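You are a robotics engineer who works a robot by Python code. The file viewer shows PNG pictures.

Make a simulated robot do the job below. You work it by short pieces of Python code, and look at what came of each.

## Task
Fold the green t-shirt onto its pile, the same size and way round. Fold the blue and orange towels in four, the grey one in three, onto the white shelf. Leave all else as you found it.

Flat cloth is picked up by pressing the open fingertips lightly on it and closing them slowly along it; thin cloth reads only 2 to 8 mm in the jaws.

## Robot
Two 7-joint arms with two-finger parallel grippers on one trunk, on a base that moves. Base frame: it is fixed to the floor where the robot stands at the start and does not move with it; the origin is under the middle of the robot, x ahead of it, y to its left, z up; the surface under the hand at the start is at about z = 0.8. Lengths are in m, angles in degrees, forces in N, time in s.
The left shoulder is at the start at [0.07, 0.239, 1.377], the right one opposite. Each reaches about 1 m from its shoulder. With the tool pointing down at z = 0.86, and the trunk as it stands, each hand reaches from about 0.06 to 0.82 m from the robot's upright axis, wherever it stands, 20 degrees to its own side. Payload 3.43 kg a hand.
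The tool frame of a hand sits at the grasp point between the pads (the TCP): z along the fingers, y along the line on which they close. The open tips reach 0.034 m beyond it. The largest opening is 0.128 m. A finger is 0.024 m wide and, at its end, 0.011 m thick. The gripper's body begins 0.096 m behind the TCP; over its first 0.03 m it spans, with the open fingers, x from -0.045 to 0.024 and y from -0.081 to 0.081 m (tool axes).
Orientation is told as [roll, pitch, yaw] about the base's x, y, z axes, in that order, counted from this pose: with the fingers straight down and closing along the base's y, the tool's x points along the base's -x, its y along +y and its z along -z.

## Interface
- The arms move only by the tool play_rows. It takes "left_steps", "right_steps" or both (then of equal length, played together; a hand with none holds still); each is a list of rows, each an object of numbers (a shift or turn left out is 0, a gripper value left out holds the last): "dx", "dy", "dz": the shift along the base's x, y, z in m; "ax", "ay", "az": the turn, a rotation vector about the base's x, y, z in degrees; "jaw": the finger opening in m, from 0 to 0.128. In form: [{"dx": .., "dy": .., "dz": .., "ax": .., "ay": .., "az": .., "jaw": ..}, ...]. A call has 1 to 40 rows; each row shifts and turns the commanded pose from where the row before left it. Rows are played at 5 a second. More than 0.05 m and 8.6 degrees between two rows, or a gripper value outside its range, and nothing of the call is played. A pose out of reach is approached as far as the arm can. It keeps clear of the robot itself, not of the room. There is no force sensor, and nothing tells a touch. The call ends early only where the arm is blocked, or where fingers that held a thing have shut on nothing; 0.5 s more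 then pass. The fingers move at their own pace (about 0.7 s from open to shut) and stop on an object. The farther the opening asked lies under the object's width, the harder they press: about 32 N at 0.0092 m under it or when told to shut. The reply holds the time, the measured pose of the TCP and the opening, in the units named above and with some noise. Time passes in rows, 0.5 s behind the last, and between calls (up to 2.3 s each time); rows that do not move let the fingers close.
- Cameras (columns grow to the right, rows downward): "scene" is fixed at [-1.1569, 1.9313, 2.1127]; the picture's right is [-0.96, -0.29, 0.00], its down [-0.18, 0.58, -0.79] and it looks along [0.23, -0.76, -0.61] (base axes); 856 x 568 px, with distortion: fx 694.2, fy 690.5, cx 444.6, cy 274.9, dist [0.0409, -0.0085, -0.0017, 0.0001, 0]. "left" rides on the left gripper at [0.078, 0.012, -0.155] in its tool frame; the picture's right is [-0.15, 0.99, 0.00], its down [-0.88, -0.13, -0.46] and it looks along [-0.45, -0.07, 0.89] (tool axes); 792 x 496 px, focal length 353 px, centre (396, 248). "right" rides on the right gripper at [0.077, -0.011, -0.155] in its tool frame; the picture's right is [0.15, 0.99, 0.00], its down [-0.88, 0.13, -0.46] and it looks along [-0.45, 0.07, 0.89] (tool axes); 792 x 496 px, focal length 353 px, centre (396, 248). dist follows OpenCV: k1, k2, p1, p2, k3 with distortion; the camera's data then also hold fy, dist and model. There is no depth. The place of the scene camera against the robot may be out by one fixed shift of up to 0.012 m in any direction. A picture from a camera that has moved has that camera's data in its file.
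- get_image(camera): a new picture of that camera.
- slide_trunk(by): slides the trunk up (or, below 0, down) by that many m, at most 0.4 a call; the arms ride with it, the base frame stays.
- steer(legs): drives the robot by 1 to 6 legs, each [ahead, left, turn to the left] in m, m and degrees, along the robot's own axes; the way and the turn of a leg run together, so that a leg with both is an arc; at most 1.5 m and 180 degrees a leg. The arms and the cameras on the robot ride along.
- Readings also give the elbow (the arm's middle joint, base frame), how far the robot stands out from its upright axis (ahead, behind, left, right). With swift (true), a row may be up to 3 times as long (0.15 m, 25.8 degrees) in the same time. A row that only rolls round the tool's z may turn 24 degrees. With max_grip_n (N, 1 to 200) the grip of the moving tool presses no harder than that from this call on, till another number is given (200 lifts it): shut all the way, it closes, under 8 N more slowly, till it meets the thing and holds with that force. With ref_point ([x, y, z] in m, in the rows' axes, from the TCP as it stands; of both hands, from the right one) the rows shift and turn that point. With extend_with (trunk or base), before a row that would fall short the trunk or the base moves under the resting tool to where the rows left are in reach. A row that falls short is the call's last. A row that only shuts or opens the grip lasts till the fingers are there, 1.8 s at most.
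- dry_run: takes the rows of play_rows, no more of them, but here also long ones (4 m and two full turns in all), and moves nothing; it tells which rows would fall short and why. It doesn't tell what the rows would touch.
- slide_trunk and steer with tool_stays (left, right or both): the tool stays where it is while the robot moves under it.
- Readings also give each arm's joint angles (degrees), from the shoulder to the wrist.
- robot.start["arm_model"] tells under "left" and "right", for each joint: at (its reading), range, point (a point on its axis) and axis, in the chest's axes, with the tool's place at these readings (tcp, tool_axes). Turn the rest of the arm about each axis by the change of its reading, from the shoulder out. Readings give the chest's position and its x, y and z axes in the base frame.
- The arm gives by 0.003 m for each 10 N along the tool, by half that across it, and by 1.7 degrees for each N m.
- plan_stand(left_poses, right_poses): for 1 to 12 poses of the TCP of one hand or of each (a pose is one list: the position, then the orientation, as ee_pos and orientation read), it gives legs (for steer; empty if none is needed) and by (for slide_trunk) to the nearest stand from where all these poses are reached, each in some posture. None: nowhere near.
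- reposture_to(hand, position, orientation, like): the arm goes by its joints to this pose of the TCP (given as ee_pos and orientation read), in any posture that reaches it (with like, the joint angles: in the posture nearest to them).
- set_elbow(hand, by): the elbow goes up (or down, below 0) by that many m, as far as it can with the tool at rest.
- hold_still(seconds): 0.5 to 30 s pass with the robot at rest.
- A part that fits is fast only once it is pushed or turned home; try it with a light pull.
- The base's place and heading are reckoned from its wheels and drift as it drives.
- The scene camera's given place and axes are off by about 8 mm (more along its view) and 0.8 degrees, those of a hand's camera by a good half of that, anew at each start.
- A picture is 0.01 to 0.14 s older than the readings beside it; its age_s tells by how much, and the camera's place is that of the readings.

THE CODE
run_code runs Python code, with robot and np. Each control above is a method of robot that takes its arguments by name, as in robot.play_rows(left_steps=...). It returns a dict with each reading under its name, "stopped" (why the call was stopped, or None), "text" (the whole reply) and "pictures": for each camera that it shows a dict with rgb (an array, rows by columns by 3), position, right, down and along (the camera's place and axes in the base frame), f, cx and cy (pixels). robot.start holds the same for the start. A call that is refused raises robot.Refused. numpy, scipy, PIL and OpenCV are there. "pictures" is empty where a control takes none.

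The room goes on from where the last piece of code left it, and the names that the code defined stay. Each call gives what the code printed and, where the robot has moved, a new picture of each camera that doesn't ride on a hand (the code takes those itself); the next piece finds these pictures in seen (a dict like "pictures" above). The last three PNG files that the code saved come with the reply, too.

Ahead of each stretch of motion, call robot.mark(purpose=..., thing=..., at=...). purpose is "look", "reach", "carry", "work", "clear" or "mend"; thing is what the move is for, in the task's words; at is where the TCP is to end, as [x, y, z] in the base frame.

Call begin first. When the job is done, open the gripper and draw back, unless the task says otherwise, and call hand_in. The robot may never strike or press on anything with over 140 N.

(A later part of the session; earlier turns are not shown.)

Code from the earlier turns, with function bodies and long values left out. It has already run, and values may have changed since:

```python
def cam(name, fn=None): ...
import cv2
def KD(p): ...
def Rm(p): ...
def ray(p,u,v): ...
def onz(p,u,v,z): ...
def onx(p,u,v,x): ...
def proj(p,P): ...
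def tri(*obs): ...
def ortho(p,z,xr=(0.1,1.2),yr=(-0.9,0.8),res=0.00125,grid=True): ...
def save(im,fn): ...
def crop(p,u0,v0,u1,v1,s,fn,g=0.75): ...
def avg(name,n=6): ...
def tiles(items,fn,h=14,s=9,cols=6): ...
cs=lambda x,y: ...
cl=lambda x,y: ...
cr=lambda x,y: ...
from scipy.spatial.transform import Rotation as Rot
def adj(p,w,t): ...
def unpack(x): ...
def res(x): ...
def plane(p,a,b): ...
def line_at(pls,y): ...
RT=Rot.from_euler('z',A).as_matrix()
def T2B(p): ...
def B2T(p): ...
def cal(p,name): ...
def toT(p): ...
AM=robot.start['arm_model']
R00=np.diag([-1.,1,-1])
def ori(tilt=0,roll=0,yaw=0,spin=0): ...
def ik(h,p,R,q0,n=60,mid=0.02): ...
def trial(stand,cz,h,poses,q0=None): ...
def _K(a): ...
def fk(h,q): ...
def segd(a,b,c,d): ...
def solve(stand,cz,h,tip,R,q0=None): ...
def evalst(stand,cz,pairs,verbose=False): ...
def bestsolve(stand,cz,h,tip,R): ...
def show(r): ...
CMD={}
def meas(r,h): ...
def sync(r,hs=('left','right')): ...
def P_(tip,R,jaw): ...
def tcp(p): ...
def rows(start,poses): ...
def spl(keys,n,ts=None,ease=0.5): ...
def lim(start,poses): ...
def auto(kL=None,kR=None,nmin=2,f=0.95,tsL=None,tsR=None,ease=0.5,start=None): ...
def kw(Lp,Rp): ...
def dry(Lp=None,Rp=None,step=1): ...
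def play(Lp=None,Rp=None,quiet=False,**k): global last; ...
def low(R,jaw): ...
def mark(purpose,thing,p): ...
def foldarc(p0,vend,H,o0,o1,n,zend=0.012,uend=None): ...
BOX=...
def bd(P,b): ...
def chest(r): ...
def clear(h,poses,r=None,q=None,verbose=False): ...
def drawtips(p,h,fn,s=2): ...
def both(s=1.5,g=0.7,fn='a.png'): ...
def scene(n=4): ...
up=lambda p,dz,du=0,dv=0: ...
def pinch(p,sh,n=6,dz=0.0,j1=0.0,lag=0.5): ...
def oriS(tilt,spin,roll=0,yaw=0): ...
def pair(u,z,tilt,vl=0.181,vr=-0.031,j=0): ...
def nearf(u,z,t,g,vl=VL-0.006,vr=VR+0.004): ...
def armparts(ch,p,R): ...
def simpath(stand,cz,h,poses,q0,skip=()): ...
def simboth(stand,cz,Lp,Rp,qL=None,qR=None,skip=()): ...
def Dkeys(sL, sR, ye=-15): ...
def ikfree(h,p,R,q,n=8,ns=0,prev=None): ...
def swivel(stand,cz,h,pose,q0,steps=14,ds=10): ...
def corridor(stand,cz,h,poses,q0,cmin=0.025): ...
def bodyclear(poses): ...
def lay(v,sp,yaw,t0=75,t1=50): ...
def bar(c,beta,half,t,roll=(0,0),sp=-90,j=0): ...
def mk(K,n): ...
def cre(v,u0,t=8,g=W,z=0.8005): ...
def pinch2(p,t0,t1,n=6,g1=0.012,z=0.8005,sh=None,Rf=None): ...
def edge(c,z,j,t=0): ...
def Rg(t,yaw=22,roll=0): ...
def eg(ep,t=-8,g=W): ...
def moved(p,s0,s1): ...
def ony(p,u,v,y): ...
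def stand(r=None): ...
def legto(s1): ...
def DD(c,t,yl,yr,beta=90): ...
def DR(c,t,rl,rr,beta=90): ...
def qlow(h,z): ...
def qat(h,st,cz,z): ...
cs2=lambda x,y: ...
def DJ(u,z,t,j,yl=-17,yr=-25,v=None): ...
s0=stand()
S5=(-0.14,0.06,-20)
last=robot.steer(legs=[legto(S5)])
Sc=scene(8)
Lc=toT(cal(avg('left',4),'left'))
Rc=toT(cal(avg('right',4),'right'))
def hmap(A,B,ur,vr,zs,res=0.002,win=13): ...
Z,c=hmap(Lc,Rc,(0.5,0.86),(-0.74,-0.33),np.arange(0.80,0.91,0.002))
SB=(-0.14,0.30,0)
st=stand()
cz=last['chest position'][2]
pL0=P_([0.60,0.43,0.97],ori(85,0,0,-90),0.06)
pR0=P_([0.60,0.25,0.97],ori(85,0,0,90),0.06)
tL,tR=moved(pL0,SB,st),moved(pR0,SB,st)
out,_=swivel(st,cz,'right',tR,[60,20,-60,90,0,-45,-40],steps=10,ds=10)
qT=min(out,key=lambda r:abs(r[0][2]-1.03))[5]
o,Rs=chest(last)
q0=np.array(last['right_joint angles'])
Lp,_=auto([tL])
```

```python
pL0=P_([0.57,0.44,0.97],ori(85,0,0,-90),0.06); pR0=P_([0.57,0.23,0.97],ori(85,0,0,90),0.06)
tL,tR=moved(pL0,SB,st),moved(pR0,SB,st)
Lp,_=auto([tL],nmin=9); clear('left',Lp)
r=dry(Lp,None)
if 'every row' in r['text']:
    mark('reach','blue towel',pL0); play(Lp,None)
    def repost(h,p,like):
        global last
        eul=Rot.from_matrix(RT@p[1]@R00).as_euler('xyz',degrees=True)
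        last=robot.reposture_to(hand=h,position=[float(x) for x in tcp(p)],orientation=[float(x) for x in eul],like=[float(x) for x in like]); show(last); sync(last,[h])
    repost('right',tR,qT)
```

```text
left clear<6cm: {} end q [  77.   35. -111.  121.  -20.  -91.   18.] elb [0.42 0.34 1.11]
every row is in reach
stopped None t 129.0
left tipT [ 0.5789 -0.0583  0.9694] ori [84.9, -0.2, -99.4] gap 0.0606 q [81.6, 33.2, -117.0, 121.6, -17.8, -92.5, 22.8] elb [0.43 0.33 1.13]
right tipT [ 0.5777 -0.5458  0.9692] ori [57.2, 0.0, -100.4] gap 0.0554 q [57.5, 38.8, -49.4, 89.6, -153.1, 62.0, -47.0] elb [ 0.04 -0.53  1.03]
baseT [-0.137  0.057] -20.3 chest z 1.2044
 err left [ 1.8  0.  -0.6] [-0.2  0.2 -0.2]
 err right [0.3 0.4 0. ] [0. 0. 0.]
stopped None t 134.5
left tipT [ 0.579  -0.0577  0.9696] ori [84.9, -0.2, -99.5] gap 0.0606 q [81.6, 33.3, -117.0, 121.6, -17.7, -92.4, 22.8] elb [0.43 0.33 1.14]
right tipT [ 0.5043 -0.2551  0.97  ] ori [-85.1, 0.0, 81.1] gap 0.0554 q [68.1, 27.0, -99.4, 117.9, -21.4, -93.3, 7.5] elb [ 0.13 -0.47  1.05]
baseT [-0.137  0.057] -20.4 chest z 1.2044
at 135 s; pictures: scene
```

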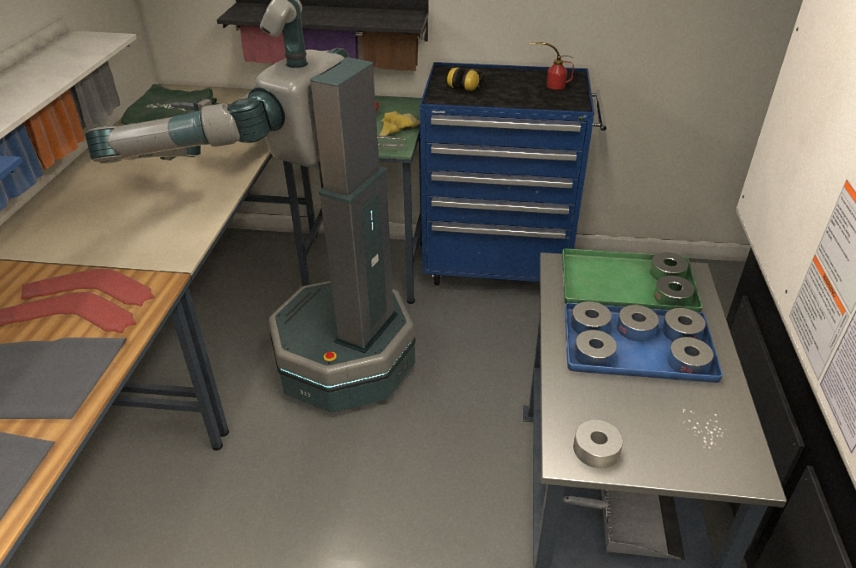

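```python
S=scene(); crop(S,0,0,856,568,1.6,'s.png')
Lc,Rc=both()
print({k:v for k,v in last.items() if k not in('pictures','text')})
```

```text
{'stopped': None, 'time_s': 134.5, 'left_ee_pos': [0.5459, 0.0605, 0.9726], 'left_orientation': [84.9, -0.2, -99.5], 'left_finger_gap': 0.0606, 'left_joint angles': [81.6, 33.3, -117.0, 121.6, -17.7, -92.4, 22.8], 'left_elbow': [0.356, 0.404, 1.136], 'right_ee_pos': [0.5105, -0.148, 0.9729], 'right_orientation': [-85.1, 0.0, 81.1], 'right_finger_gap': 0.0554, 'right_joint angles': [68.1, 27.0, -99.4, 117.9, -21.4, -93.3, 7.5], 'right_elbow': [0.216, -0.439, 1.052], 'trunk travel left (down, up)': [-0.685, 0.255], 'robot x, y, heading': [-0.1457, 0.0292, -9.3], 'stands out': [0.72, 0.3, 0.53, 0.47], 'chest position': [-0.144, 0.0298, 1.2044], 'chest axes': [[0.987, -0.1608, -0.0042], [0.1608, 0.987, -0.0002], [0.0042, -0.0005, 1.0]]}
at 135 s; pictures: s.png, a.png
```

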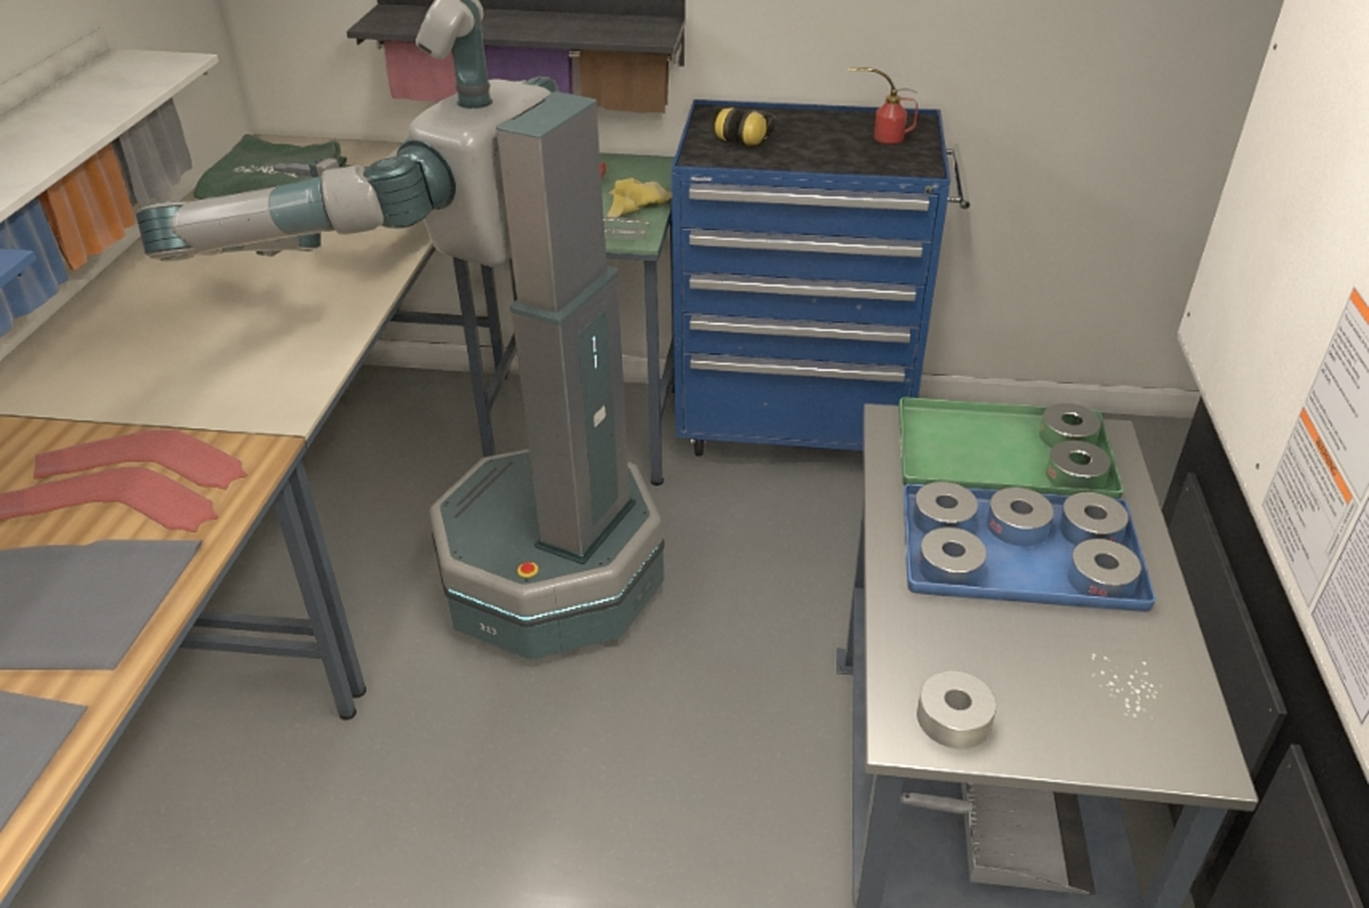

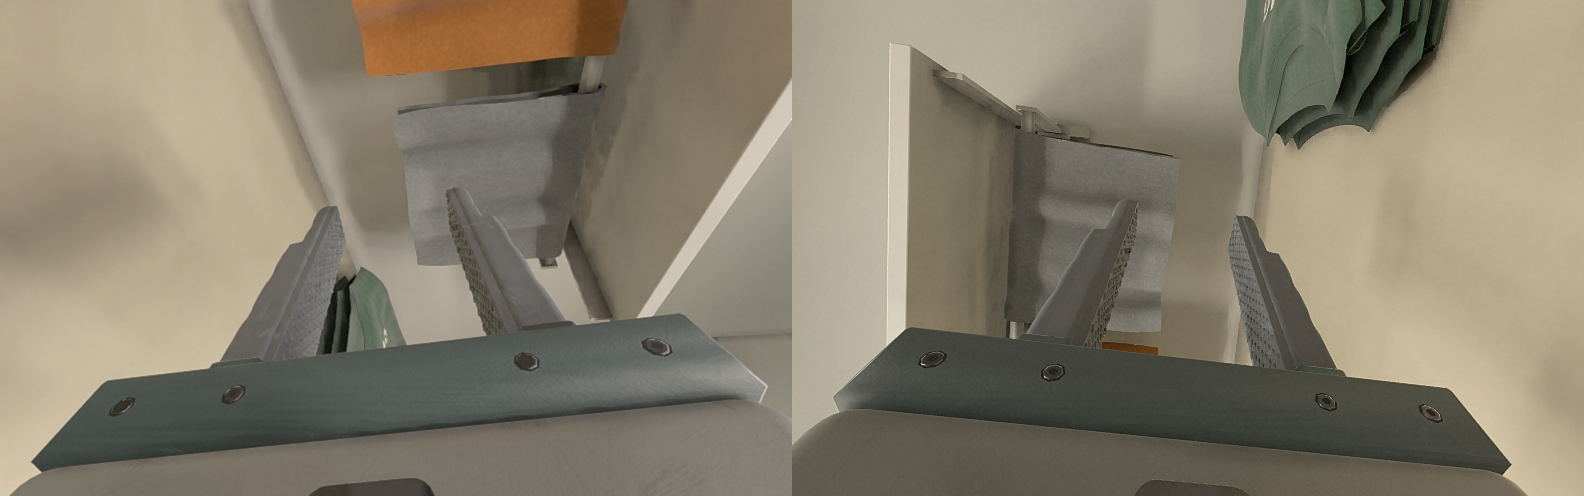

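```python
Lg=toT(cal(avg('left',6),'left')); Rg=toT(cal(avg('right',6),'right'))
crop(Lg,330,0,660,300,4,'a.png',0.65); crop(Rg,80,30,420,380,3.5,'b.png',0.65)
S=scene(8); crop(S,0,0,170,230,5,'c.png',0.7)
print(Lg['position'],Rg['position'])
```

```text
[0.42875095 0.07828776 0.99746479] [ 0.30038867 -0.26655772  0.99767256]
at 135 s; pictures: a.png, b.png, c.png
```

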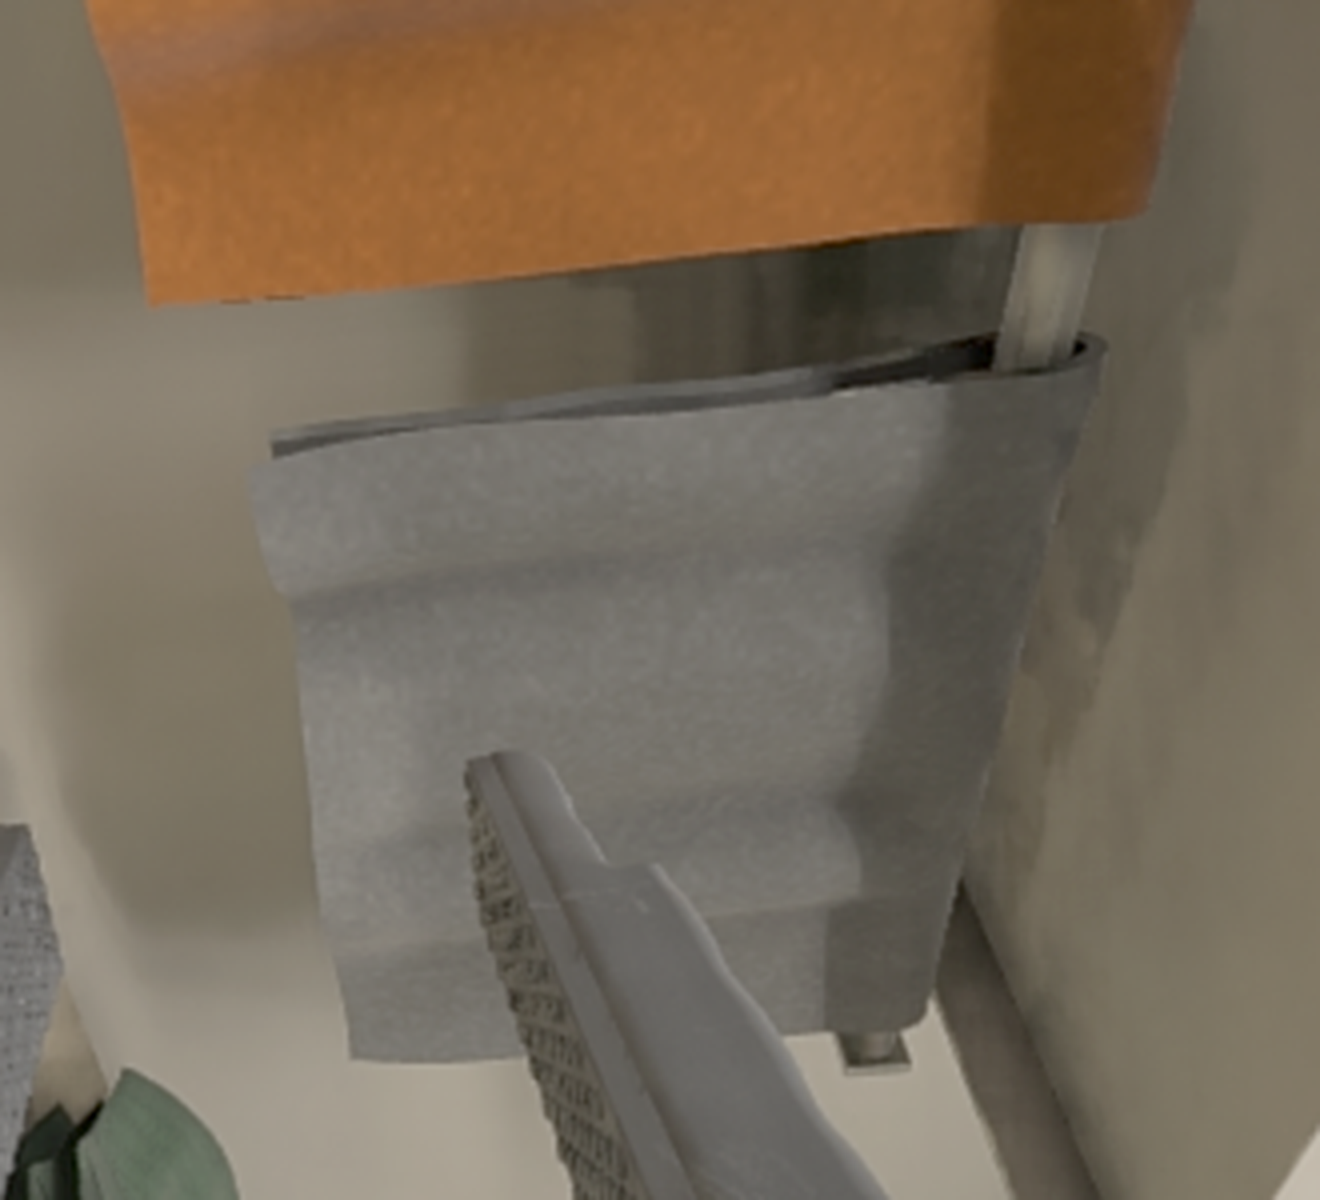

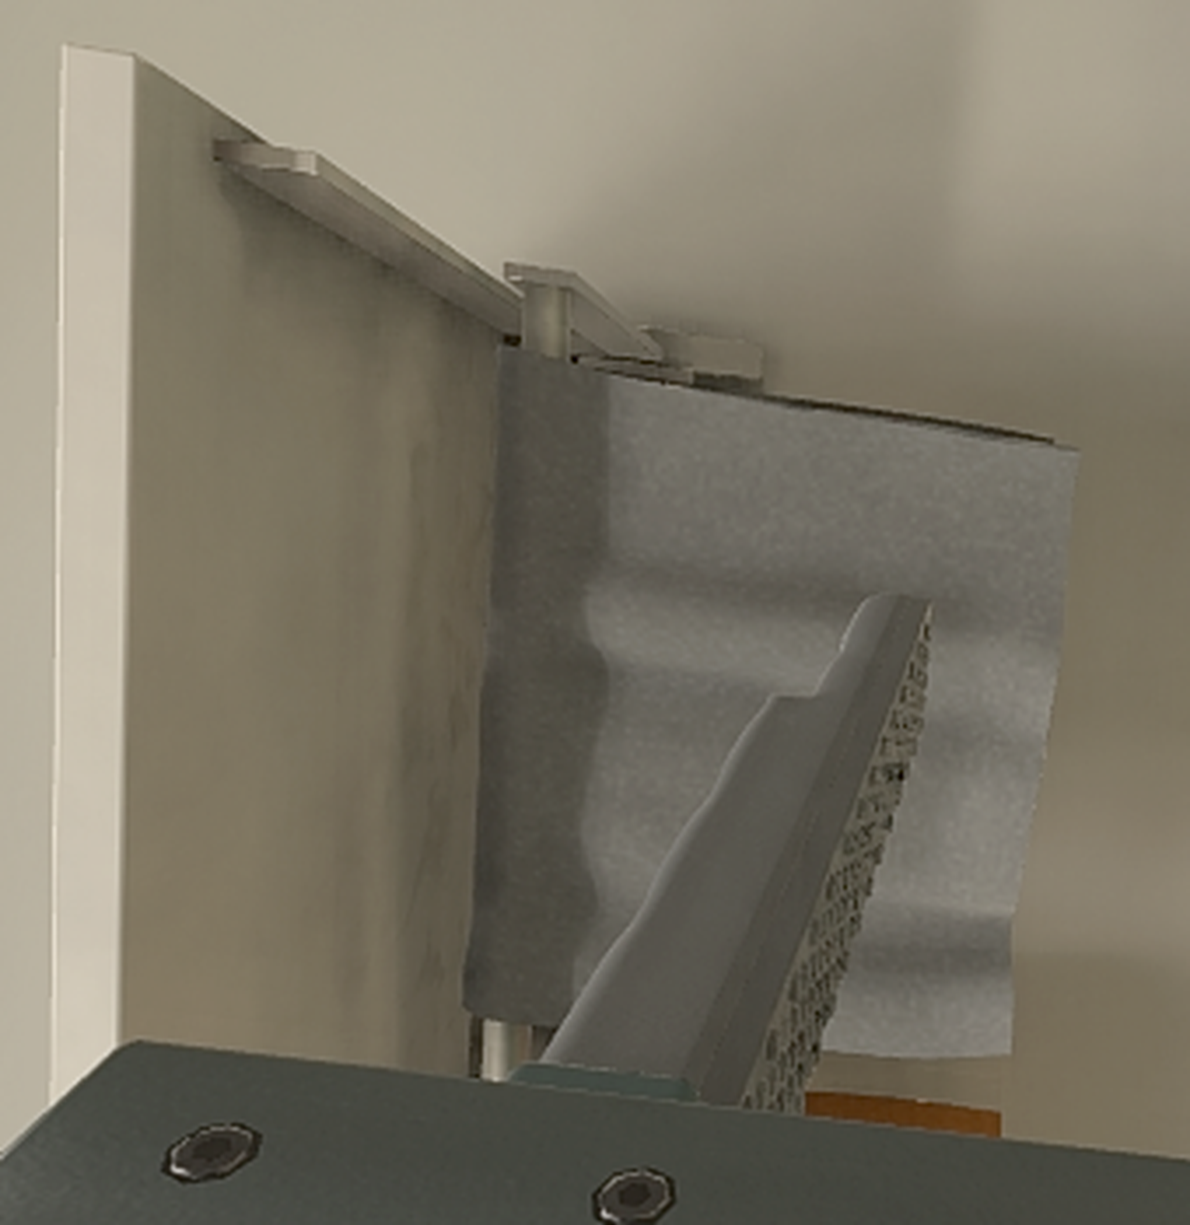

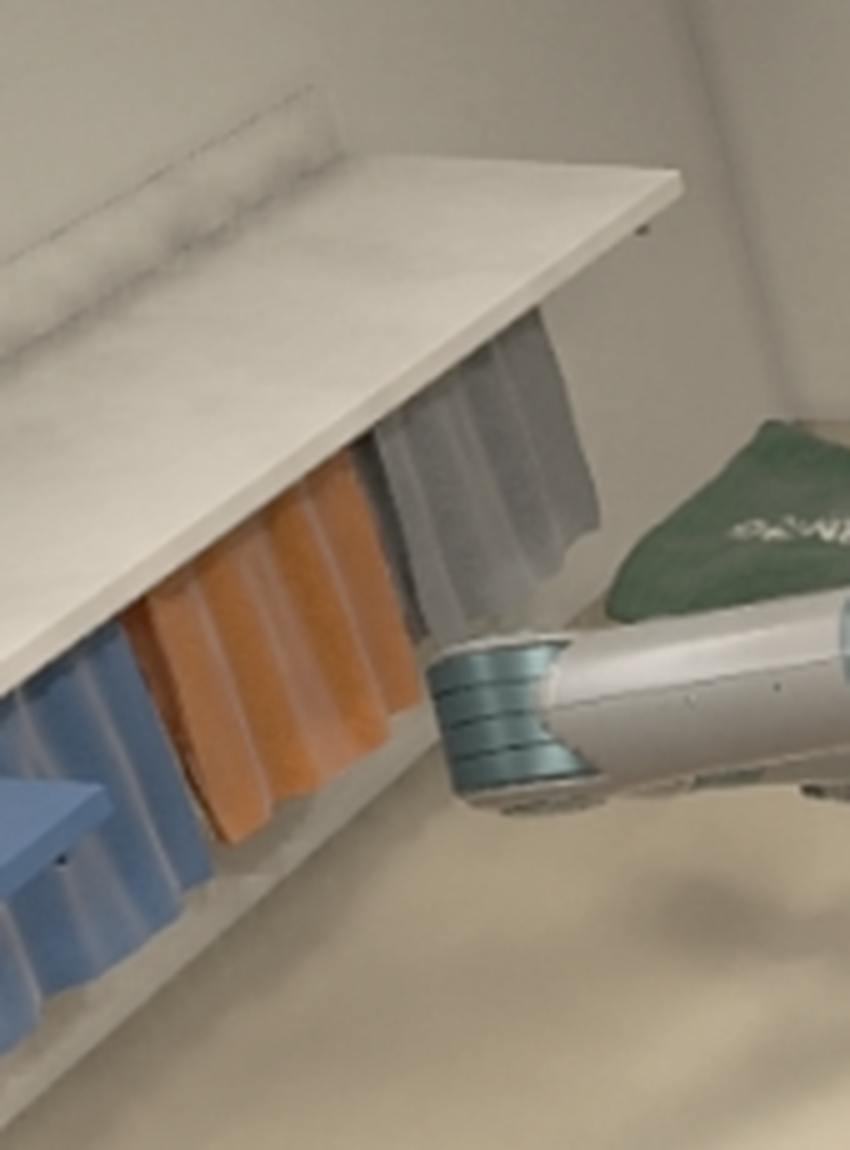

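```python
l=lambda x,y:(Lg,330+(x+.5)/4-.5,(y+.5)/4-.5); r=lambda x,y:(Rg,80+(x+.5)/3.5-.5,30+(y+.5)/3.5-.5); s=lambda x,y:(S,(x+.5)/5-.5,(y+.5)/5-.5)
print('front +v corner',tri(l(250,468),r(1010,1054)))
print('front -v corner',tri(l(351,1058),r(1078,448)),tri(l(351,1058),r(1078,448),s(600,527)))
print('rear +v corner',tri(l(272,430),s(425,640)))
print('top +v',tri(l(1100,365),r(466,1005)),'top -v',tri(l(925,1015),r(498,347)))
print('rail end',tri(l(872,1055),r(546,288)))
print('shelf corner top',tri(r(64,45),s(681,172)),'bottom',tri(r(134,55),s(682,187)))
print('shelf rear corner',onz(*s(345,155),1.217),'lip top',onx(*s(315,85),0.885),onx(*s(315,85),0.9))
for x,y in ((0,665),(0,355),(200,530),(400,380)): print(onz(*s(x,y),1.217))
for x,y in ((1030,225),(1100,230),(1000,370),(1075,340)): print('rail',ony(*l(x,y),-0.07))
for x,y in ((150,305),): print('orange corner',tri(l(x,y),r(1000,1112)),tri(l(x,y),s(420,703)))
```

```text
front +v corner (array([ 0.762 , -0.0939,  0.9553]), [0.0, 0.0])
front -v corner (array([ 0.7582, -0.3251,  0.9535]), [0.0008, 0.0008]) (array([ 0.7593, -0.3248,  0.9527]), [0.0011, 0.0016, 0.0021])
rear +v corner (array([ 0.7765, -0.0929,  0.9617]), [0.0012, 0.0012])
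top +v (array([ 0.7636, -0.0994,  1.1559]), [0.0003, 0.0003]) top -v (array([ 0.7634, -0.3339,  1.1565]), [0.0004, 0.0004])
rail end (array([ 0.7642, -0.3558,  1.1421]), [0.0002, 0.0002])
shelf corner top (array([ 0.6438, -0.373 ,  1.2162]), [0.0007, 0.0007]) bottom (array([ 0.6477, -0.3748,  1.2039]), [0.0012, 0.0012])
shelf rear corner [ 0.89796009 -0.3679652   1.217     ] lip top [ 0.885      -0.3408787   1.27675422] [ 0.9        -0.36326709  1.2691778 ]
[0.64440191 0.45917043 1.217     ]
[0.90995064 0.03646748 1.217     ]
[0.63711532 0.27494245 1.217     ]
[0.64067835 0.03734342 1.217     ]
rail [ 0.7755412  -0.07        1.13810269]
rail [ 0.76748702 -0.07        1.1501556 ]
rail [ 0.7117613  -0.07        1.11260057]
rail [ 0.7195225  -0.07        1.12912688]
orange corner (array([ 0.7827, -0.0599,  0.9454]), [0.0096, 0.0096]) (array([ 0.7665, -0.0518,  0.9364]), [0.0025, 0.0025])
at 135 s; pictures: none, as the robot has not moved
```

```python
BOX['wtow']=([0.74,-0.345,0.935],[0.80,0.47,1.16])
def pair(c,beta,half,t,j=0,yin=0,roll=0):
    "two hands on a bar, cameras outside; beta 90: left hand at +v, tools lean to +u; yin: toe-in"
    Rz=Rot.from_euler('z',beta-90,degrees=True).as_matrix(); c=np.array(c,float)
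    return [P_(c+Rz@[0,s*half,0],Rz@ori(t,-s*roll,-s*yin,-s*90),j) for s in (1,-1)]
def dens(keys,k=1.0):
    out=[keys[0]]
    for a,b in zip(keys,keys[1:]):
        n=int(np.ceil(k*max(np.linalg.norm(a[0]-b[0])/0.05,np.linalg.norm(Rot.from_matrix(b[1]@a[1].T).as_rotvec(degrees=True))/8.6,1)))
        out+=spl([a,b],n,ease=0)
    return out
def seq4(vc,vf,uf=0.40,side=-1,yin=0,vs=None):
    vs=vc if vs is None else vs
    K={}
    K['clamp']=[pair((0.57,vc,0.97),90,0.105,85,0.05),pair((0.77,vc,0.955),90,0.105,103,0.04)]
    K['pull']=[pair((0.6,vc,1.05),90,0.11,85,0,yin),pair((0.46,vf,1.24),90,0.115,55,0,yin),pair((uf,vf,1.23),90,0.115,45,0,yin)]
    K['fold']=[pair((uf+0.22,vf,1.01),90,0.115,50,0,yin/2),pair((uf,vf,0.82),90,0.115,50),pair((uf-0.04,vf,0.87),90,0.115,45)]
    ve=vf+side*0.11; b=90-side*90
    K['pinch']=[pair((uf+0.08,ve,0.88),90-side*45,0.1,20),pair((uf+0.105,ve,0.805),b,0.085,10)]
    K['lift']=[pair((uf+0.07,vf,1.0),90-side*70,0.085,15),pair((0.50,vs,1.25),90-side*20,0.085,40),pair((0.56,vs,1.48),90,0.085,60),pair((0.69,vs,1.49),90,0.085,60)]
    K['shelf']=[pair((0.83,vs,1.35),90,0.085,60),pair((0.70,vs,1.235),90,0.085,60),pair((0.6,vs,1.27),90,0.085,60)]
    return K
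def simK(K,st,cz,qL=None,qR=None,pr=True):
    qL=last['left_joint angles'] if qL is None else qL; qR=last['right_joint angles'] if qR is None else qR
    prev=None;res={}
    for n,ks in K.items():
        ks=([prev] if prev else [])+ks; prev=ks[-1]
        Lp=dens([k[0] for k in ks]);Rp=dens([k[1] for k in ks]); m=min(len(Lp),len(Rp))
        Lp=[Lp[int(round(i))] for i in np.linspace(0,len(Lp)-1,max(len(Lp),len(Rp)))]; Rp=[Rp[int(round(i))] for i in np.linspace(0,len(Rp)-1,len(Lp))]
        c=cz[n] if isinstance(cz,dict) else cz; s_=st[n] if isinstance(st,dict) else st
        a,b,d=simboth(s_,c,Lp,Rp,qL,qR); qL=a[3][-1];qR=b[3][-1]; res[n]=(a,b,d)
        if pr: print(' %-6s'%n,len(Lp),'L',a[0],a[1],'R',b[0],b[1],'d',d)
    return res
for st,cz in (((-0.14,0.30,0),1.12),((-0.09,0.30,0),1.20),((-0.11,0.30,0),1.17)):
    print(st,cz); simK(seq4(0.34,0.36),st,cz)
print(onz(S,657/1.6,485/1.6,0),onz(S,490/1.6,455/1.6,0))
```

```text
(-0.14, 0.3, 0) 1.12
 clamp  6 L (17, 4, 0) (0.039, 'fore', 'table', 5) R (20, 6, 0) (0.039, 'fore', 'table', 5) d 0.21
 pull   12 L (5, 6, 11) (0.039, 'fore', 'table', 0) R (-11, 6, 7) (0.039, 'fore', 'table', 0) d 0.21
 fold   16 L (-17, 4, 15) (0.035, 'cam', 'blue', 7) R (-11, 4, 15) (0.042, 'body', 'table', 13) d 0.224
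 pinch  13 L (-17, 4, 0) (0.105, 'body', 'table', 0) R (-11, 4, 0) (0.044, 'cam', 'wtow', 12) d 0.119
 lift   21 L (3, 6, 8) (0.112, 'hand', 'table', 0) R (3, 4, 20) (0.013, 'cam', 'white', 5) d 0.119
 shelf  12 L (-108, 4, 6) (0.075, 'body', 'white', 6) R (-12, 4, 4) (0.075, 'body', 'white', 6) d 0.105
(-0.09, 0.3, 0) 1.2
 clamp  6 L (15, 4, 0) (0.039, 'fore', 'table', 5) R (16, 6, 0) (0.039, 'fore', 'table', 5) d 0.21
 pull   12 L (-11, 4, 7) (0.039, 'fore', 'table', 0) R (-13, 6, 7) (0.039, 'fore', 'table', 0) d 0.21
 fold   16 L (-19, 4, 15) (0.035, 'cam', 'blue', 7) R (-12, 4, 15) (0.042, 'body', 'table', 13) d 0.217
 pinch  13 L (-19, 4, 0) (0.08, 'upper', 'blue', 6) R (-12, 4, 0) (0.044, 'cam', 'wtow', 12) d 0.137
 lift   21 L (5, 6, 8) (0.068, 'upper', 'blue', 3) R (23, 6, 17) (0.013, 'cam', 'white', 5) d 0.136
 shelf  12 L (23, 6, 11) (0.075, 'body', 'white', 6) R (22, 6, 11) (0.075, 'body', 'white', 6) d 0.17
(-0.11, 0.3, 0) 1.17
 clamp  6 L (16, 4, 0) (0.039, 'fore', 'table', 5) R (17, 6, 0) (0.039, 'fore', 'table', 5) d 0.21
 pull   12 L (2, 6, 10) (0.039, 'fore', 'table', 0) R (-12, 6, 7) (0.039, 'fore', 'table', 0) d 0.21
 fold   16 L (-18, 4, 15) (0.035, 'cam', 'blue', 7) R (-12, 4, 15) (0.042, 'body', 'table', 13) d 0.218
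 pinch  13 L (-18, 4, 0) (0.098, 'upper', 'blue', 6) R (-12, 4, 0) (0.044, 'cam', 'wtow', 12) d 0.13
 lift   21 L (5, 6, 10) (0.087, 'upper', 'blue', 3) R (22, 6, 17) (0.013, 'cam', 'white', 5) d 0.129
 shelf  12 L (24, 4, 4) (0.075, 'body', 'white', 6) R (16, 4, 4) (0.075, 'body', 'white', 6) d 0.17
[-0.36075719 -0.37235113  0.        ] [ 0.16445423 -0.4568106   0.        ]
at 135 s; pictures: none, as the robot has not moved
```

```python
import itertools,time
def seqA(vc,vf,uf,th,tf,yin):
    K={}
    K['clamp']=[pair((0.57,vc,0.97),90,0.105,85,0.05),pair((0.77,vc,0.955),90,0.105,103,0.04)]
    K['pull']=[pair((0.6,vc,1.06),90,0.11,90,0,yin/2),pair((uf,vf,1.23),90,0.115,th,0,yin)]
    K['fold']=[pair((uf+0.21,vf,1.01),90,0.115,(th+tf)/2,0,yin/2),pair((uf,vf,0.82),90,0.115,tf),pair((uf-0.03,vf,0.86),90,0.115,tf-5)]
    return K
t0=time.time()
for (bu,cz),uf,th,tf,yin in itertools.product((((-0.14,1.13)),(-0.11,1.18)),(0.42,0.46),(60,75),(42,),(0,20)):
    r=simK(seqA(0.34,0.32,uf,th,tf,yin),(bu,0.32,0),cz,pr=False)
    print(bu,cz,uf,th,tf,yin,[(n,a[0],b[0],min(a[1],b[1])[:3]) for n,(a,b,d) in r.items() if n!='clamp'])
print(time.time()-t0); print(AM['left']['range'],AM['right']['range'])
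```

```text
-0.14 1.13 0.42 60 42 0 [('pull', (2, 6, 8), (-11, 6, 7), (0.039, 'fore', 'table')), ('fold', (4, 4, 15), (4, 4, 15), (0.039, 'cam', 'blue'))]
-0.14 1.13 0.42 60 42 20 [('pull', (6, 4, 7), (6, 4, 7), (0.039, 'fore', 'table')), ('fold', (4, 4, 15), (4, 4, 15), (0.021, 'cam', 'blue'))]
-0.14 1.13 0.42 75 42 0 [('pull', (-11, 4, 8), (-12, 4, 8), (0.039, 'fore', 'table')), ('fold', (-11, 4, 0), (-11, 4, 0), (0.061, 'cam', 'blue'))]
-0.14 1.13 0.42 75 42 20 [('pull', (-12, 4, 9), (-12, 4, 9), (0.039, 'fore', 'table')), ('fold', (-12, 4, 0), (-12, 4, 0), (0.045, 'cam', 'blue'))]
-0.14 1.13 0.46 60 42 0 [('pull', (2, 6, 9), (-10, 6, 8), (0.039, 'fore', 'table')), ('fold', (6, 6, 0), (6, 6, 0), (0.021, 'cam', 'blue'))]
-0.14 1.13 0.46 60 42 20 [('pull', (10, 4, 7), (10, 4, 7), (0.039, 'fore', 'table')), ('fold', (10, 4, 15), (10, 4, 15), (-0.007, 'cam', 'blue'))]
-0.14 1.13 0.46 75 42 0 [('pull', (2, 6, 9), (-11, 6, 8), (0.039, 'fore', 'table')), ('fold', (4, 6, 0), (3, 6, 0), (0.042, 'cam', 'blue'))]
-0.14 1.13 0.46 75 42 20 [('pull', (4, 4, 8), (5, 4, 9), (0.039, 'fore', 'table')), ('fold', (5, 4, 0), (5, 4, 0), (0.02, 'cam', 'blue'))]
-0.11 1.18 0.42 60 42 0 [('pull', (-11, 4, 8), (-13, 4, 7), (0.039, 'fore', 'table')), ('fold', (-11, 4, 15), (-11, 4, 15), (0.039, 'cam', 'blue'))]
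-0.11 1.18 0.42 60 42 20 [('pull', (-13, 4, 7), (-13, 4, 8), (0.039, 'fore', 'table')), ('fold', (-11, 4, 0), (-11, 4, 0), (0.021, 'cam', 'blue'))]
-0.11 1.18 0.42 75 42 0 [('pull', (-15, 4, 9), (-16, 4, 8), (0.039, 'fore', 'table')), ('fold', (-15, 4, 0), (-15, 4, 0), (0.061, 'cam', 'blue'))]
-0.11 1.18 0.42 75 42 20 [('pull', (-19, 4, 9), (-18, 4, 9), (0.039, 'fore', 'table')), ('fold', (-19, 4, 0), (-18, 4, 0), (0.045, 'cam', 'blue'))]
-0.11 1.18 0.46 60 42 0 [('pull', (-10, 6, 8), (-11, 6, 7), (0.039, 'fore', 'table')), ('fold', (6, 6, 0), (6, 6, 0), (0.021, 'cam', 'blue'))]
-0.11 1.18 0.46 60 42 20 [('pull', (2, 4, 7), (3, 4, 8), (0.039, 'fore', 'table')), ('fold', (5, 4, 0), (5, 4, 0), (-0.007, 'cam', 'blue'))]
-0.11 1.18 0.46 75 42 0 [('pull', (-12, 4, 9), (-13, 4, 8), (0.039, 'fore', 'table')), ('fold', (-12, 4, 0), (-12, 4, 0), (0.042, 'cam', 'blue'))]
-0.11 1.18 0.46 75 42 20 [('pull', (-14, 4, 9), (-14, 4, 9), (0.039, 'fore', 'table')), ('fold', (-14, 4, 0), (-14, 4, 0), (0.02, 'cam', 'blue'))]
4.579047918319702
[[-66.0, 170.0], [-23.0, 147.0], [-147.0, 147.0], [2.0, 144.0], [-164.0, 164.0], [-115.0, 115.0], [-172.0, 172.0]] [[-66.0, 170.0], [-23.0, 147.0], [-147.0, 147.0], [2.0, 144.0], [-164.0, 164.0], [-115.0, 115.0], [-172.0, 172.0]]
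at 135 s; pictures: none, as the robot has not moved
```

```python
def seqB(vc,ue,side=-1,vs=None,tp=10,ts=60):
    vs=vc if vs is None else vs; vf=vc
    K={}
    K['clamp']=[pair((0.57,vc,0.97),90,0.105,85,0.05),pair((0.77,vc,0.955),90,0.105,103,0.04)]
    K['pull']=[pair((0.6,vc,1.02),90,0.11,80),pair((0.45,vc,1.02),90,0.115,45),pair((ue-0.23,vf,0.99),90,0.115,20)]
    K['fold']=[pair((ue-0.08,vf,0.92),90,0.115,10),pair((ue,vf,0.83),90,0.115,5),pair((ue,vf,0.87),90,0.115,5)]
    ve=vf+side*0.11; b=90-side*90; um=ue-0.105
    K['pinch']=[pair((um+0.04,(vf+ve)/2,0.88),90-side*45,0.1,5),pair((um,ve,0.805),b,0.085,tp)]
    K['lift']=[pair((um,vf,1.0),90-side*70,0.085,20),pair((0.50,vs,1.25),90-side*20,0.085,45),pair((0.56,vs,1.48),90,0.085,ts),pair((0.69,vs,1.49),90,0.085,ts)]
    K['shelf']=[pair((0.82,vs,1.35),90,0.085,ts),pair((0.70,vs,1.235),90,0.085,ts),pair((0.6,vs,1.27),90,0.085,ts)]
    return K
for st,cz,ue in (((-0.11,0.30,0),1.18,0.58),((-0.11,0.26,0),1.18,0.58),((-0.10,0.26,0),1.20,0.55),((-0.10,0.22,0),1.20,0.58)):
    print(st,cz,ue); r=simK(seqB(0.34,ue),st,cz)
    print('   elbows',[(n,a[2][-1][1].round(2),b[2][-1][1].round(2)) for n,(a,b,d) in r.items() if n in('pull','fold','pinch')])
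```

```text
(-0.11, 0.3, 0) 1.18 0.58
 clamp  6 L (16, 4, 0) (0.039, 'fore', 'table', 5) R (18, 6, 0) (0.039, 'fore', 'table', 5) d 0.21
 pull   13 L (-11, 4, 9) (0.039, 'fore', 'table', 0) R (-11, 6, 8) (0.039, 'fore', 'table', 0) d 0.21
 fold   9 L (2, 4, 0) (-0.008, 'fore', 'blue', 8) R (7, 4, 0) (0.05, 'fore', 'white', 8) d 0.23
 pinch  13 L (17, 6, 11) (-0.009, 'fore', 'blue', 0) R (27, 6, 0) (0.034, 'fore', 'white', 6) d 0.134
 lift   21 L (5, 6, 8) (0.082, 'upper', 'blue', 2) R (18, 6, 17) (0.015, 'cam', 'white', 5) d 0.134
 shelf  12 L (25, 6, 11) (0.076, 'hand', 'white', 8) R (20, 6, 11) (0.076, 'hand', 'white', 8) d 0.17
   elbows [('pull', array([0.31, 0.78, 1.16]), array([ 0.36, -0.09,  1.17])), ('fold', array([0.34, 0.72, 1.13]), array([ 0.37, -0.05,  1.14])), ('pinch', array([0.37, 0.52, 1.09]), array([ 0.35, -0.08,  1.1 ]))]
(-0.11, 0.26, 0) 1.18 0.58
 clamp  6 L (15, 4, 0) (0.039, 'fore', 'table', 5) R (16, 6, 0) (0.039, 'fore', 'table', 5) d 0.21
 pull   13 L (-11, 4, 11) (0.039, 'fore', 'table', 0) R (-12, 6, 7) (0.039, 'fore', 'table', 0) d 0.21
 fold   9 L (-11, 4, 0) (-0.006, 'fore', 'blue', 8) R (10, 4, 0) (0.05, 'fore', 'white', 8) d 0.23
 pinch  13 L (18, 6, 12) (-0.006, 'fore', 'blue', 0) R (28, 6, 0) (0.034, 'fore', 'white', 6) d 0.138
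 lift   21 L (6, 6, 9) (0.085, 'upper', 'blue', 2) R (18, 6, 17) (0.015, 'cam', 'white', 5) d 0.138
 shelf  12 L (27, 6, 11) (0.076, 'hand', 'white', 8) R (16, 4, 4) (0.076, 'hand', 'white', 8) d 0.17
   elbows [('pull', array([0.27, 0.79, 1.18]), array([ 0.37, -0.09,  1.17])), ('fold', array([0.33, 0.71, 1.14]), array([ 0.38, -0.06,  1.15])), ('pinch', array([0.37, 0.52, 1.09]), array([ 0.36, -0.09,  1.1 ]))]
(-0.1, 0.26, 0) 1.2 0.55
 clamp  6 L (15, 4, 0) (0.039, 'fore', 'table', 5) R (15, 6, 0) (0.039, 'fore', 'table', 5) d 0.21
 pull   13 L (-15, 4, 12) (0.039, 'fore', 'table', 0) R (-12, 6, 8) (0.039, 'fore', 'table', 0) d 0.21
 fold   9 L (-15, 4, 0) (0.01, 'fore', 'blue', 8) R (4, 4, 0) (0.076, 'fore', 'white', 8) d 0.23
 pinch  13 L (16, 6, 11) (0.01, 'fore', 'blue', 0) R (29, 6, 0) (0.06, 'fore', 'white', 6) d 0.149
 lift   21 L (6, 6, 9) (0.076, 'upper', 'blue', 2) R (17, 6, 17) (0.043, 'cam', 'white', 5) d 0.149
 shelf  12 L (26, 4, 11) (0.076, 'hand', 'white', 8) R (19, 6, 11) (0.076, 'hand', 'white', 8) d 0.17
   elbows [('pull', array([0.28, 0.79, 1.18]), array([ 0.38, -0.07,  1.19])), ('fold', array([0.32, 0.73, 1.14]), array([ 0.38, -0.08,  1.16])), ('pinch', array([0.38, 0.52, 1.09]), array([ 0.36, -0.11,  1.11]))]
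(-0.1, 0.22, 0) 1.2 0.58
 clamp  6 L (15, 4, 0) (0.039, 'fore', 'table', 5) R (14, 6, 0) (0.039, 'fore', 'table', 5) d 0.21
 pull   13 L (-13, 4, 10) (0.039, 'fore', 'table', 0) R (-15, 6, 8) (0.039, 'fore', 'table', 0) d 0.21
 fold   9 L (-13, 4, 0) (-0.005, 'fore', 'blue', 8) R (12, 6, 0) (0.05, 'fore', 'white', 8) d 0.23
 pinch  13 L (17, 6, 12) (-0.005, 'fore', 'blue', 0) R (29, 6, 0) (0.034, 'fore', 'white', 6) d 0.143
 lift   21 L (6, 6, 9) (0.084, 'upper', 'blue', 2) R (17, 6, 17) (0.015, 'cam', 'white', 5) d 0.143
 shelf  12 L (25, 4, 11) (0.076, 'hand', 'white', 8) R (18, 4, 4) (0.076, 'hand', 'white', 8) d 0.17
   elbows [('pull', array([0.24, 0.79, 1.2 ]), array([ 0.39, -0.08,  1.18])), ('fold', array([0.32, 0.7 , 1.15]), array([ 0.39, -0.07,  1.16])), ('pinch', array([0.38, 0.52, 1.09]), array([ 0.38, -0.1 ,  1.11]))]
at 135 s; pictures: none, as the robot has not moved
```

```python
def seqB(vc,ue,side=-1,vs=None,tp=10,ts=60,yin=0):
    vs=vc if vs is None else vs; vf=vc
    K={}
    K['clamp']=[pair((0.57,vc,0.97),90,0.105,85,0.05),pair((0.77,vc,0.955),90,0.105,103,0.04)]
    K['pull']=[pair((0.6,vc,1.04),90,0.11,85),pair((0.46,vc,1.10),90,0.115,60,0,yin),pair((ue-0.18,vf,1.09),90,0.115,38,0,yin)]
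    K['fold']=[pair((ue-0.2,vf,1.0),90,0.115,20),pair((ue-0.08,vf,0.90),90,0.115,10),pair((ue,vf,0.83),90,0.115,8),pair((ue,vf,0.87),90,0.115,8)]
    ve=vf+side*0.11; b=90-side*90; um=ue-0.105
    K['pinch']=[pair((um+0.04,(vf+ve)/2,0.88),90-side*45,0.1,5),pair((um,ve,0.805),b,0.085,tp)]
    K['lift']=[pair((um,vf,0.98),90-side*65,0.085,20),pair((0.50,vs,1.15),90-side*20,0.085,45),pair((0.54,vs,1.27),90,0.085,ts)]
    K['shelf']=[pair((0.54,vs,1.49),90,0.085,ts),pair((0.69,vs,1.49),90,0.085,ts),pair((0.82,vs,1.35),90,0.085,ts),pair((0.70,vs,1.235),90,0.085,ts),pair((0.6,vs,1.27),90,0.085,ts)]
    return K
for st,cz,ue in (((-0.16,0.33,0),1.10,0.55),((-0.16,0.30,0),1.10,0.55),((-0.15,0.32,0),1.13,0.55),((-0.18,0.32,0),1.07,0.53)):
    print(st,cz,ue); K=seqB(0.34,ue); czs={n:cz for n in K}; czs['shelf']=cz+0.22; r=simK(K,st,czs)
    print('   elbows',[(n,a[2][-1][1].round(2),b[2][-1][1].round(2)) for n,(a,b,d) in r.items() if n in('pull','fold','pinch')])
```

```text
(-0.16, 0.33, 0) 1.1 0.55
 clamp  6 L (21, 4, 0) (0.039, 'fore', 'table', 5) R (22, 4, 0) (0.039, 'fore', 'table', 5) d 0.21
 pull   12 L (3, 6, 11) (0.039, 'fore', 'table', 0) R (2, 6, 8) (0.039, 'fore', 'table', 0) d 0.21
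 fold   12 L (8, 6, 0) (0.021, 'fore', 'blue', 11) R (8, 6, 0) (0.09, 'fore', 'white', 11) d 0.23
 pinch  13 L (19, 6, 5) (0.021, 'fore', 'blue', 0) R (25, 6, 6) (0.06, 'fore', 'white', 6) d 0.127
 lift   15 L (8, 6, 6) (0.112, 'hand', 'table', 0) R (21, 6, 14) (0.06, 'cam', 'white', 4) d 0.127
 shelf  20 L (22, 4, 0) (0.076, 'hand', 'white', 16) R (22, 6, 5) (0.076, 'hand', 'white', 16) d 0.17
   elbows [('pull', array([0.27, 0.77, 1.2 ]), array([ 0.28, -0.09,  1.21])), ('fold', array([0.31, 0.72, 1.11]), array([ 0.31, -0.05,  1.12])), ('pinch', array([0.33, 0.52, 1.1 ]), array([ 0.3 , -0.07,  1.06]))]
(-0.16, 0.3, 0) 1.1 0.55
 clamp  6 L (19, 4, 0) (0.039, 'fore', 'table', 5) R (22, 6, 0) (0.039, 'fore', 'table', 5) d 0.21
 pull   12 L (7, 6, 11) (0.039, 'fore', 'table', 0) R (-10, 6, 8) (0.039, 'fore', 'table', 0) d 0.21
 fold   12 L (10, 4, 0) (0.022, 'fore', 'blue', 11) R (9, 6, 0) (0.09, 'fore', 'white', 11) d 0.23
 pinch  13 L (19, 6, 6) (0.022, 'fore', 'blue', 0) R (25, 6, 6) (0.06, 'fore', 'white', 6) d 0.13
 lift   15 L (8, 6, 7) (0.112, 'hand', 'table', 0) R (20, 6, 14) (0.06, 'cam', 'white', 4) d 0.13
 shelf  20 L (20, 4, 0) (0.076, 'hand', 'white', 16) R (22, 6, 5) (0.076, 'hand', 'white', 16) d 0.17
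   elbows [('pull', array([0.25, 0.78, 1.21]), array([ 0.29, -0.09,  1.22])), ('fold', array([0.3 , 0.71, 1.11]), array([ 0.32, -0.05,  1.12])), ('pinch', array([0.33, 0.52, 1.1 ]), array([ 0.31, -0.07,  1.06]))]
(-0.15, 0.32, 0) 1.13 0.55
 clamp  6 L (20, 4, 0) (0.039, 'fore', 'table', 5) R (23, 4, 0) (0.039, 'fore', 'table', 5) d 0.21
 pull   12 L (2, 6, 10) (0.039, 'fore', 'table', 0) R (-10, 6, 8) (0.039, 'fore', 'table', 0) d 0.21
 fold   12 L (7, 4, 0) (0.02, 'fore', 'blue', 11) R (9, 6, 0) (0.09, 'fore', 'white', 11) d 0.23
 pinch  13 L (19, 6, 6) (0.019, 'fore', 'blue', 0) R (27, 6, 6) (0.06, 'fore', 'white', 6) d 0.131
 lift   15 L (9, 6, 7) (0.112, 'hand', 'table', 0) R (19, 6, 14) (0.06, 'cam', 'white', 4) d 0.13
 shelf  20 L (19, 4, 0) (0.076, 'hand', 'white', 16) R (21, 6, 5) (0.076, 'hand', 'white', 16) d 0.17
   elbows [('pull', array([0.28, 0.77, 1.21]), array([ 0.3 , -0.09,  1.22])), ('fold', array([0.31, 0.73, 1.12]), array([ 0.32, -0.05,  1.13])), ('pinch', array([0.34, 0.52, 1.1 ]), array([ 0.31, -0.08,  1.08]))]
(-0.18, 0.32, 0) 1.07 0.53
 clamp  6 L (23, 4, 0) (0.039, 'fore', 'table', 5) R (25, 4, 0) (0.039, 'fore', 'table', 5) d 0.21
 pull   12 L (6, 6, 11) (0.039, 'fore', 'table', 0) R (2, 6, 8) (0.039, 'fore', 'table', 0) d 0.21
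 fold   12 L (10, 6, 0) (0.035, 'fore', 'blue', 11) R (8, 6, 0) (0.108, 'fore', 'white', 11) d 0.23
 pinch  13 L (19, 6, 5) (0.035, 'fore', 'blue', 0) R (23, 6, 6) (0.079, 'fore', 'white', 6) d 0.129
 lift   15 L (7, 6, 7) (0.112, 'hand', 'table', 0) R (23, 6, 14) (0.078, 'cam', 'white', 4) d 0.129
 shelf  20 L (16, 4, 12) (0.076, 'hand', 'white', 16) R (11, 4, 12) (0.076, 'hand', 'white', 16) d 0.17
   elbows [('pull', array([0.23, 0.77, 1.2 ]), array([ 0.26, -0.09,  1.2 ])), ('fold', array([0.28, 0.72, 1.1 ]), array([ 0.29, -0.05,  1.11])), ('pinch', array([0.31, 0.52, 1.1 ]), array([ 0.29, -0.07,  1.05]))]
at 135 s; pictures: none, as the robot has not moved
```

```python
SB=(-0.165,0.325,0); s0=stand()
pL0=moved(CMD['left'],s0,SB); pR0=moved(CMD['right'],s0,SB); print(pL0[0],pR0[0],legto(SB))
mark('reach','blue towel',pL0)
last=robot.steer(legs=[legto(SB)]); sync(last); show(last)
Lb=toT(cal(avg('left',6),'left')); Rb=toT(cal(avg('right',6),'right'))
save((255*(np.hstack([Lb['rgb'],Rb['rgb']])/255.)**0.7).astype(np.uint8),'a.png')
```

```text
[0.54475457 0.46623897 0.97      ] [0.54508583 0.25641009 0.96999582] [-0.07511759205010687, 0.2605336133539217, 20.4]
stopped None t 136.9
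left tipT [0.5464 0.4712 0.9697] ori [84.9, -0.3, -78.8] gap 0.0606 q [81.6, 33.3, -117.0, 121.7, -17.8, -92.4, 22.8] elb [0.27 0.78 1.14]
right tipT [0.5462 0.2599 0.9707] ori [-85.1, -0.1, 101.4] gap 0.0554 q [68.0, 26.8, -99.2, 117.9, -21.3, -93.7, 7.5] elb [ 0.27 -0.08  1.05]
baseT [-0.166  0.323] 0.5 chest z 1.2044
at 137 s; pictures: scene, a.png
```

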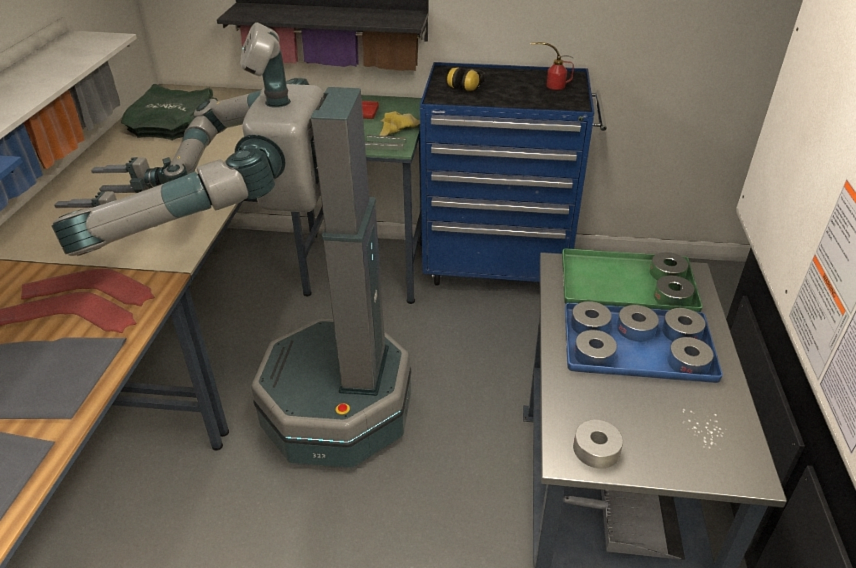

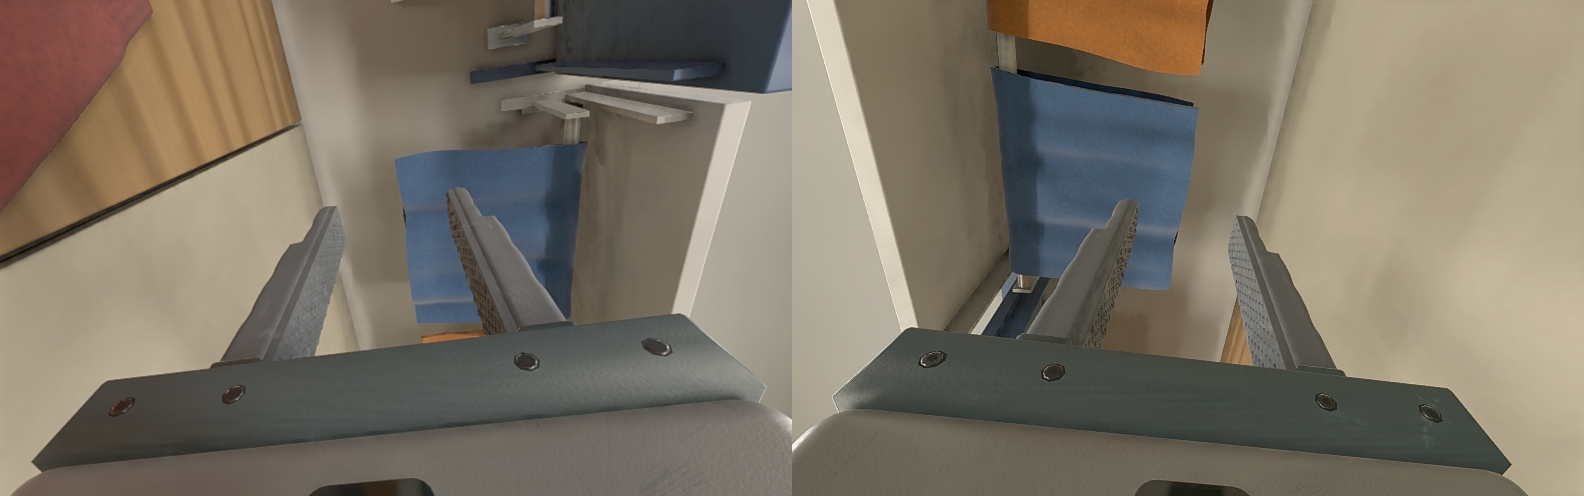

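```python
crop(Lb,380,70,760,350,3.5,'a.png',0.6); crop(Rb,170,0,440,310,4,'b.png',0.6)
```

```text
at 137 s; pictures: a.png, b.png
```

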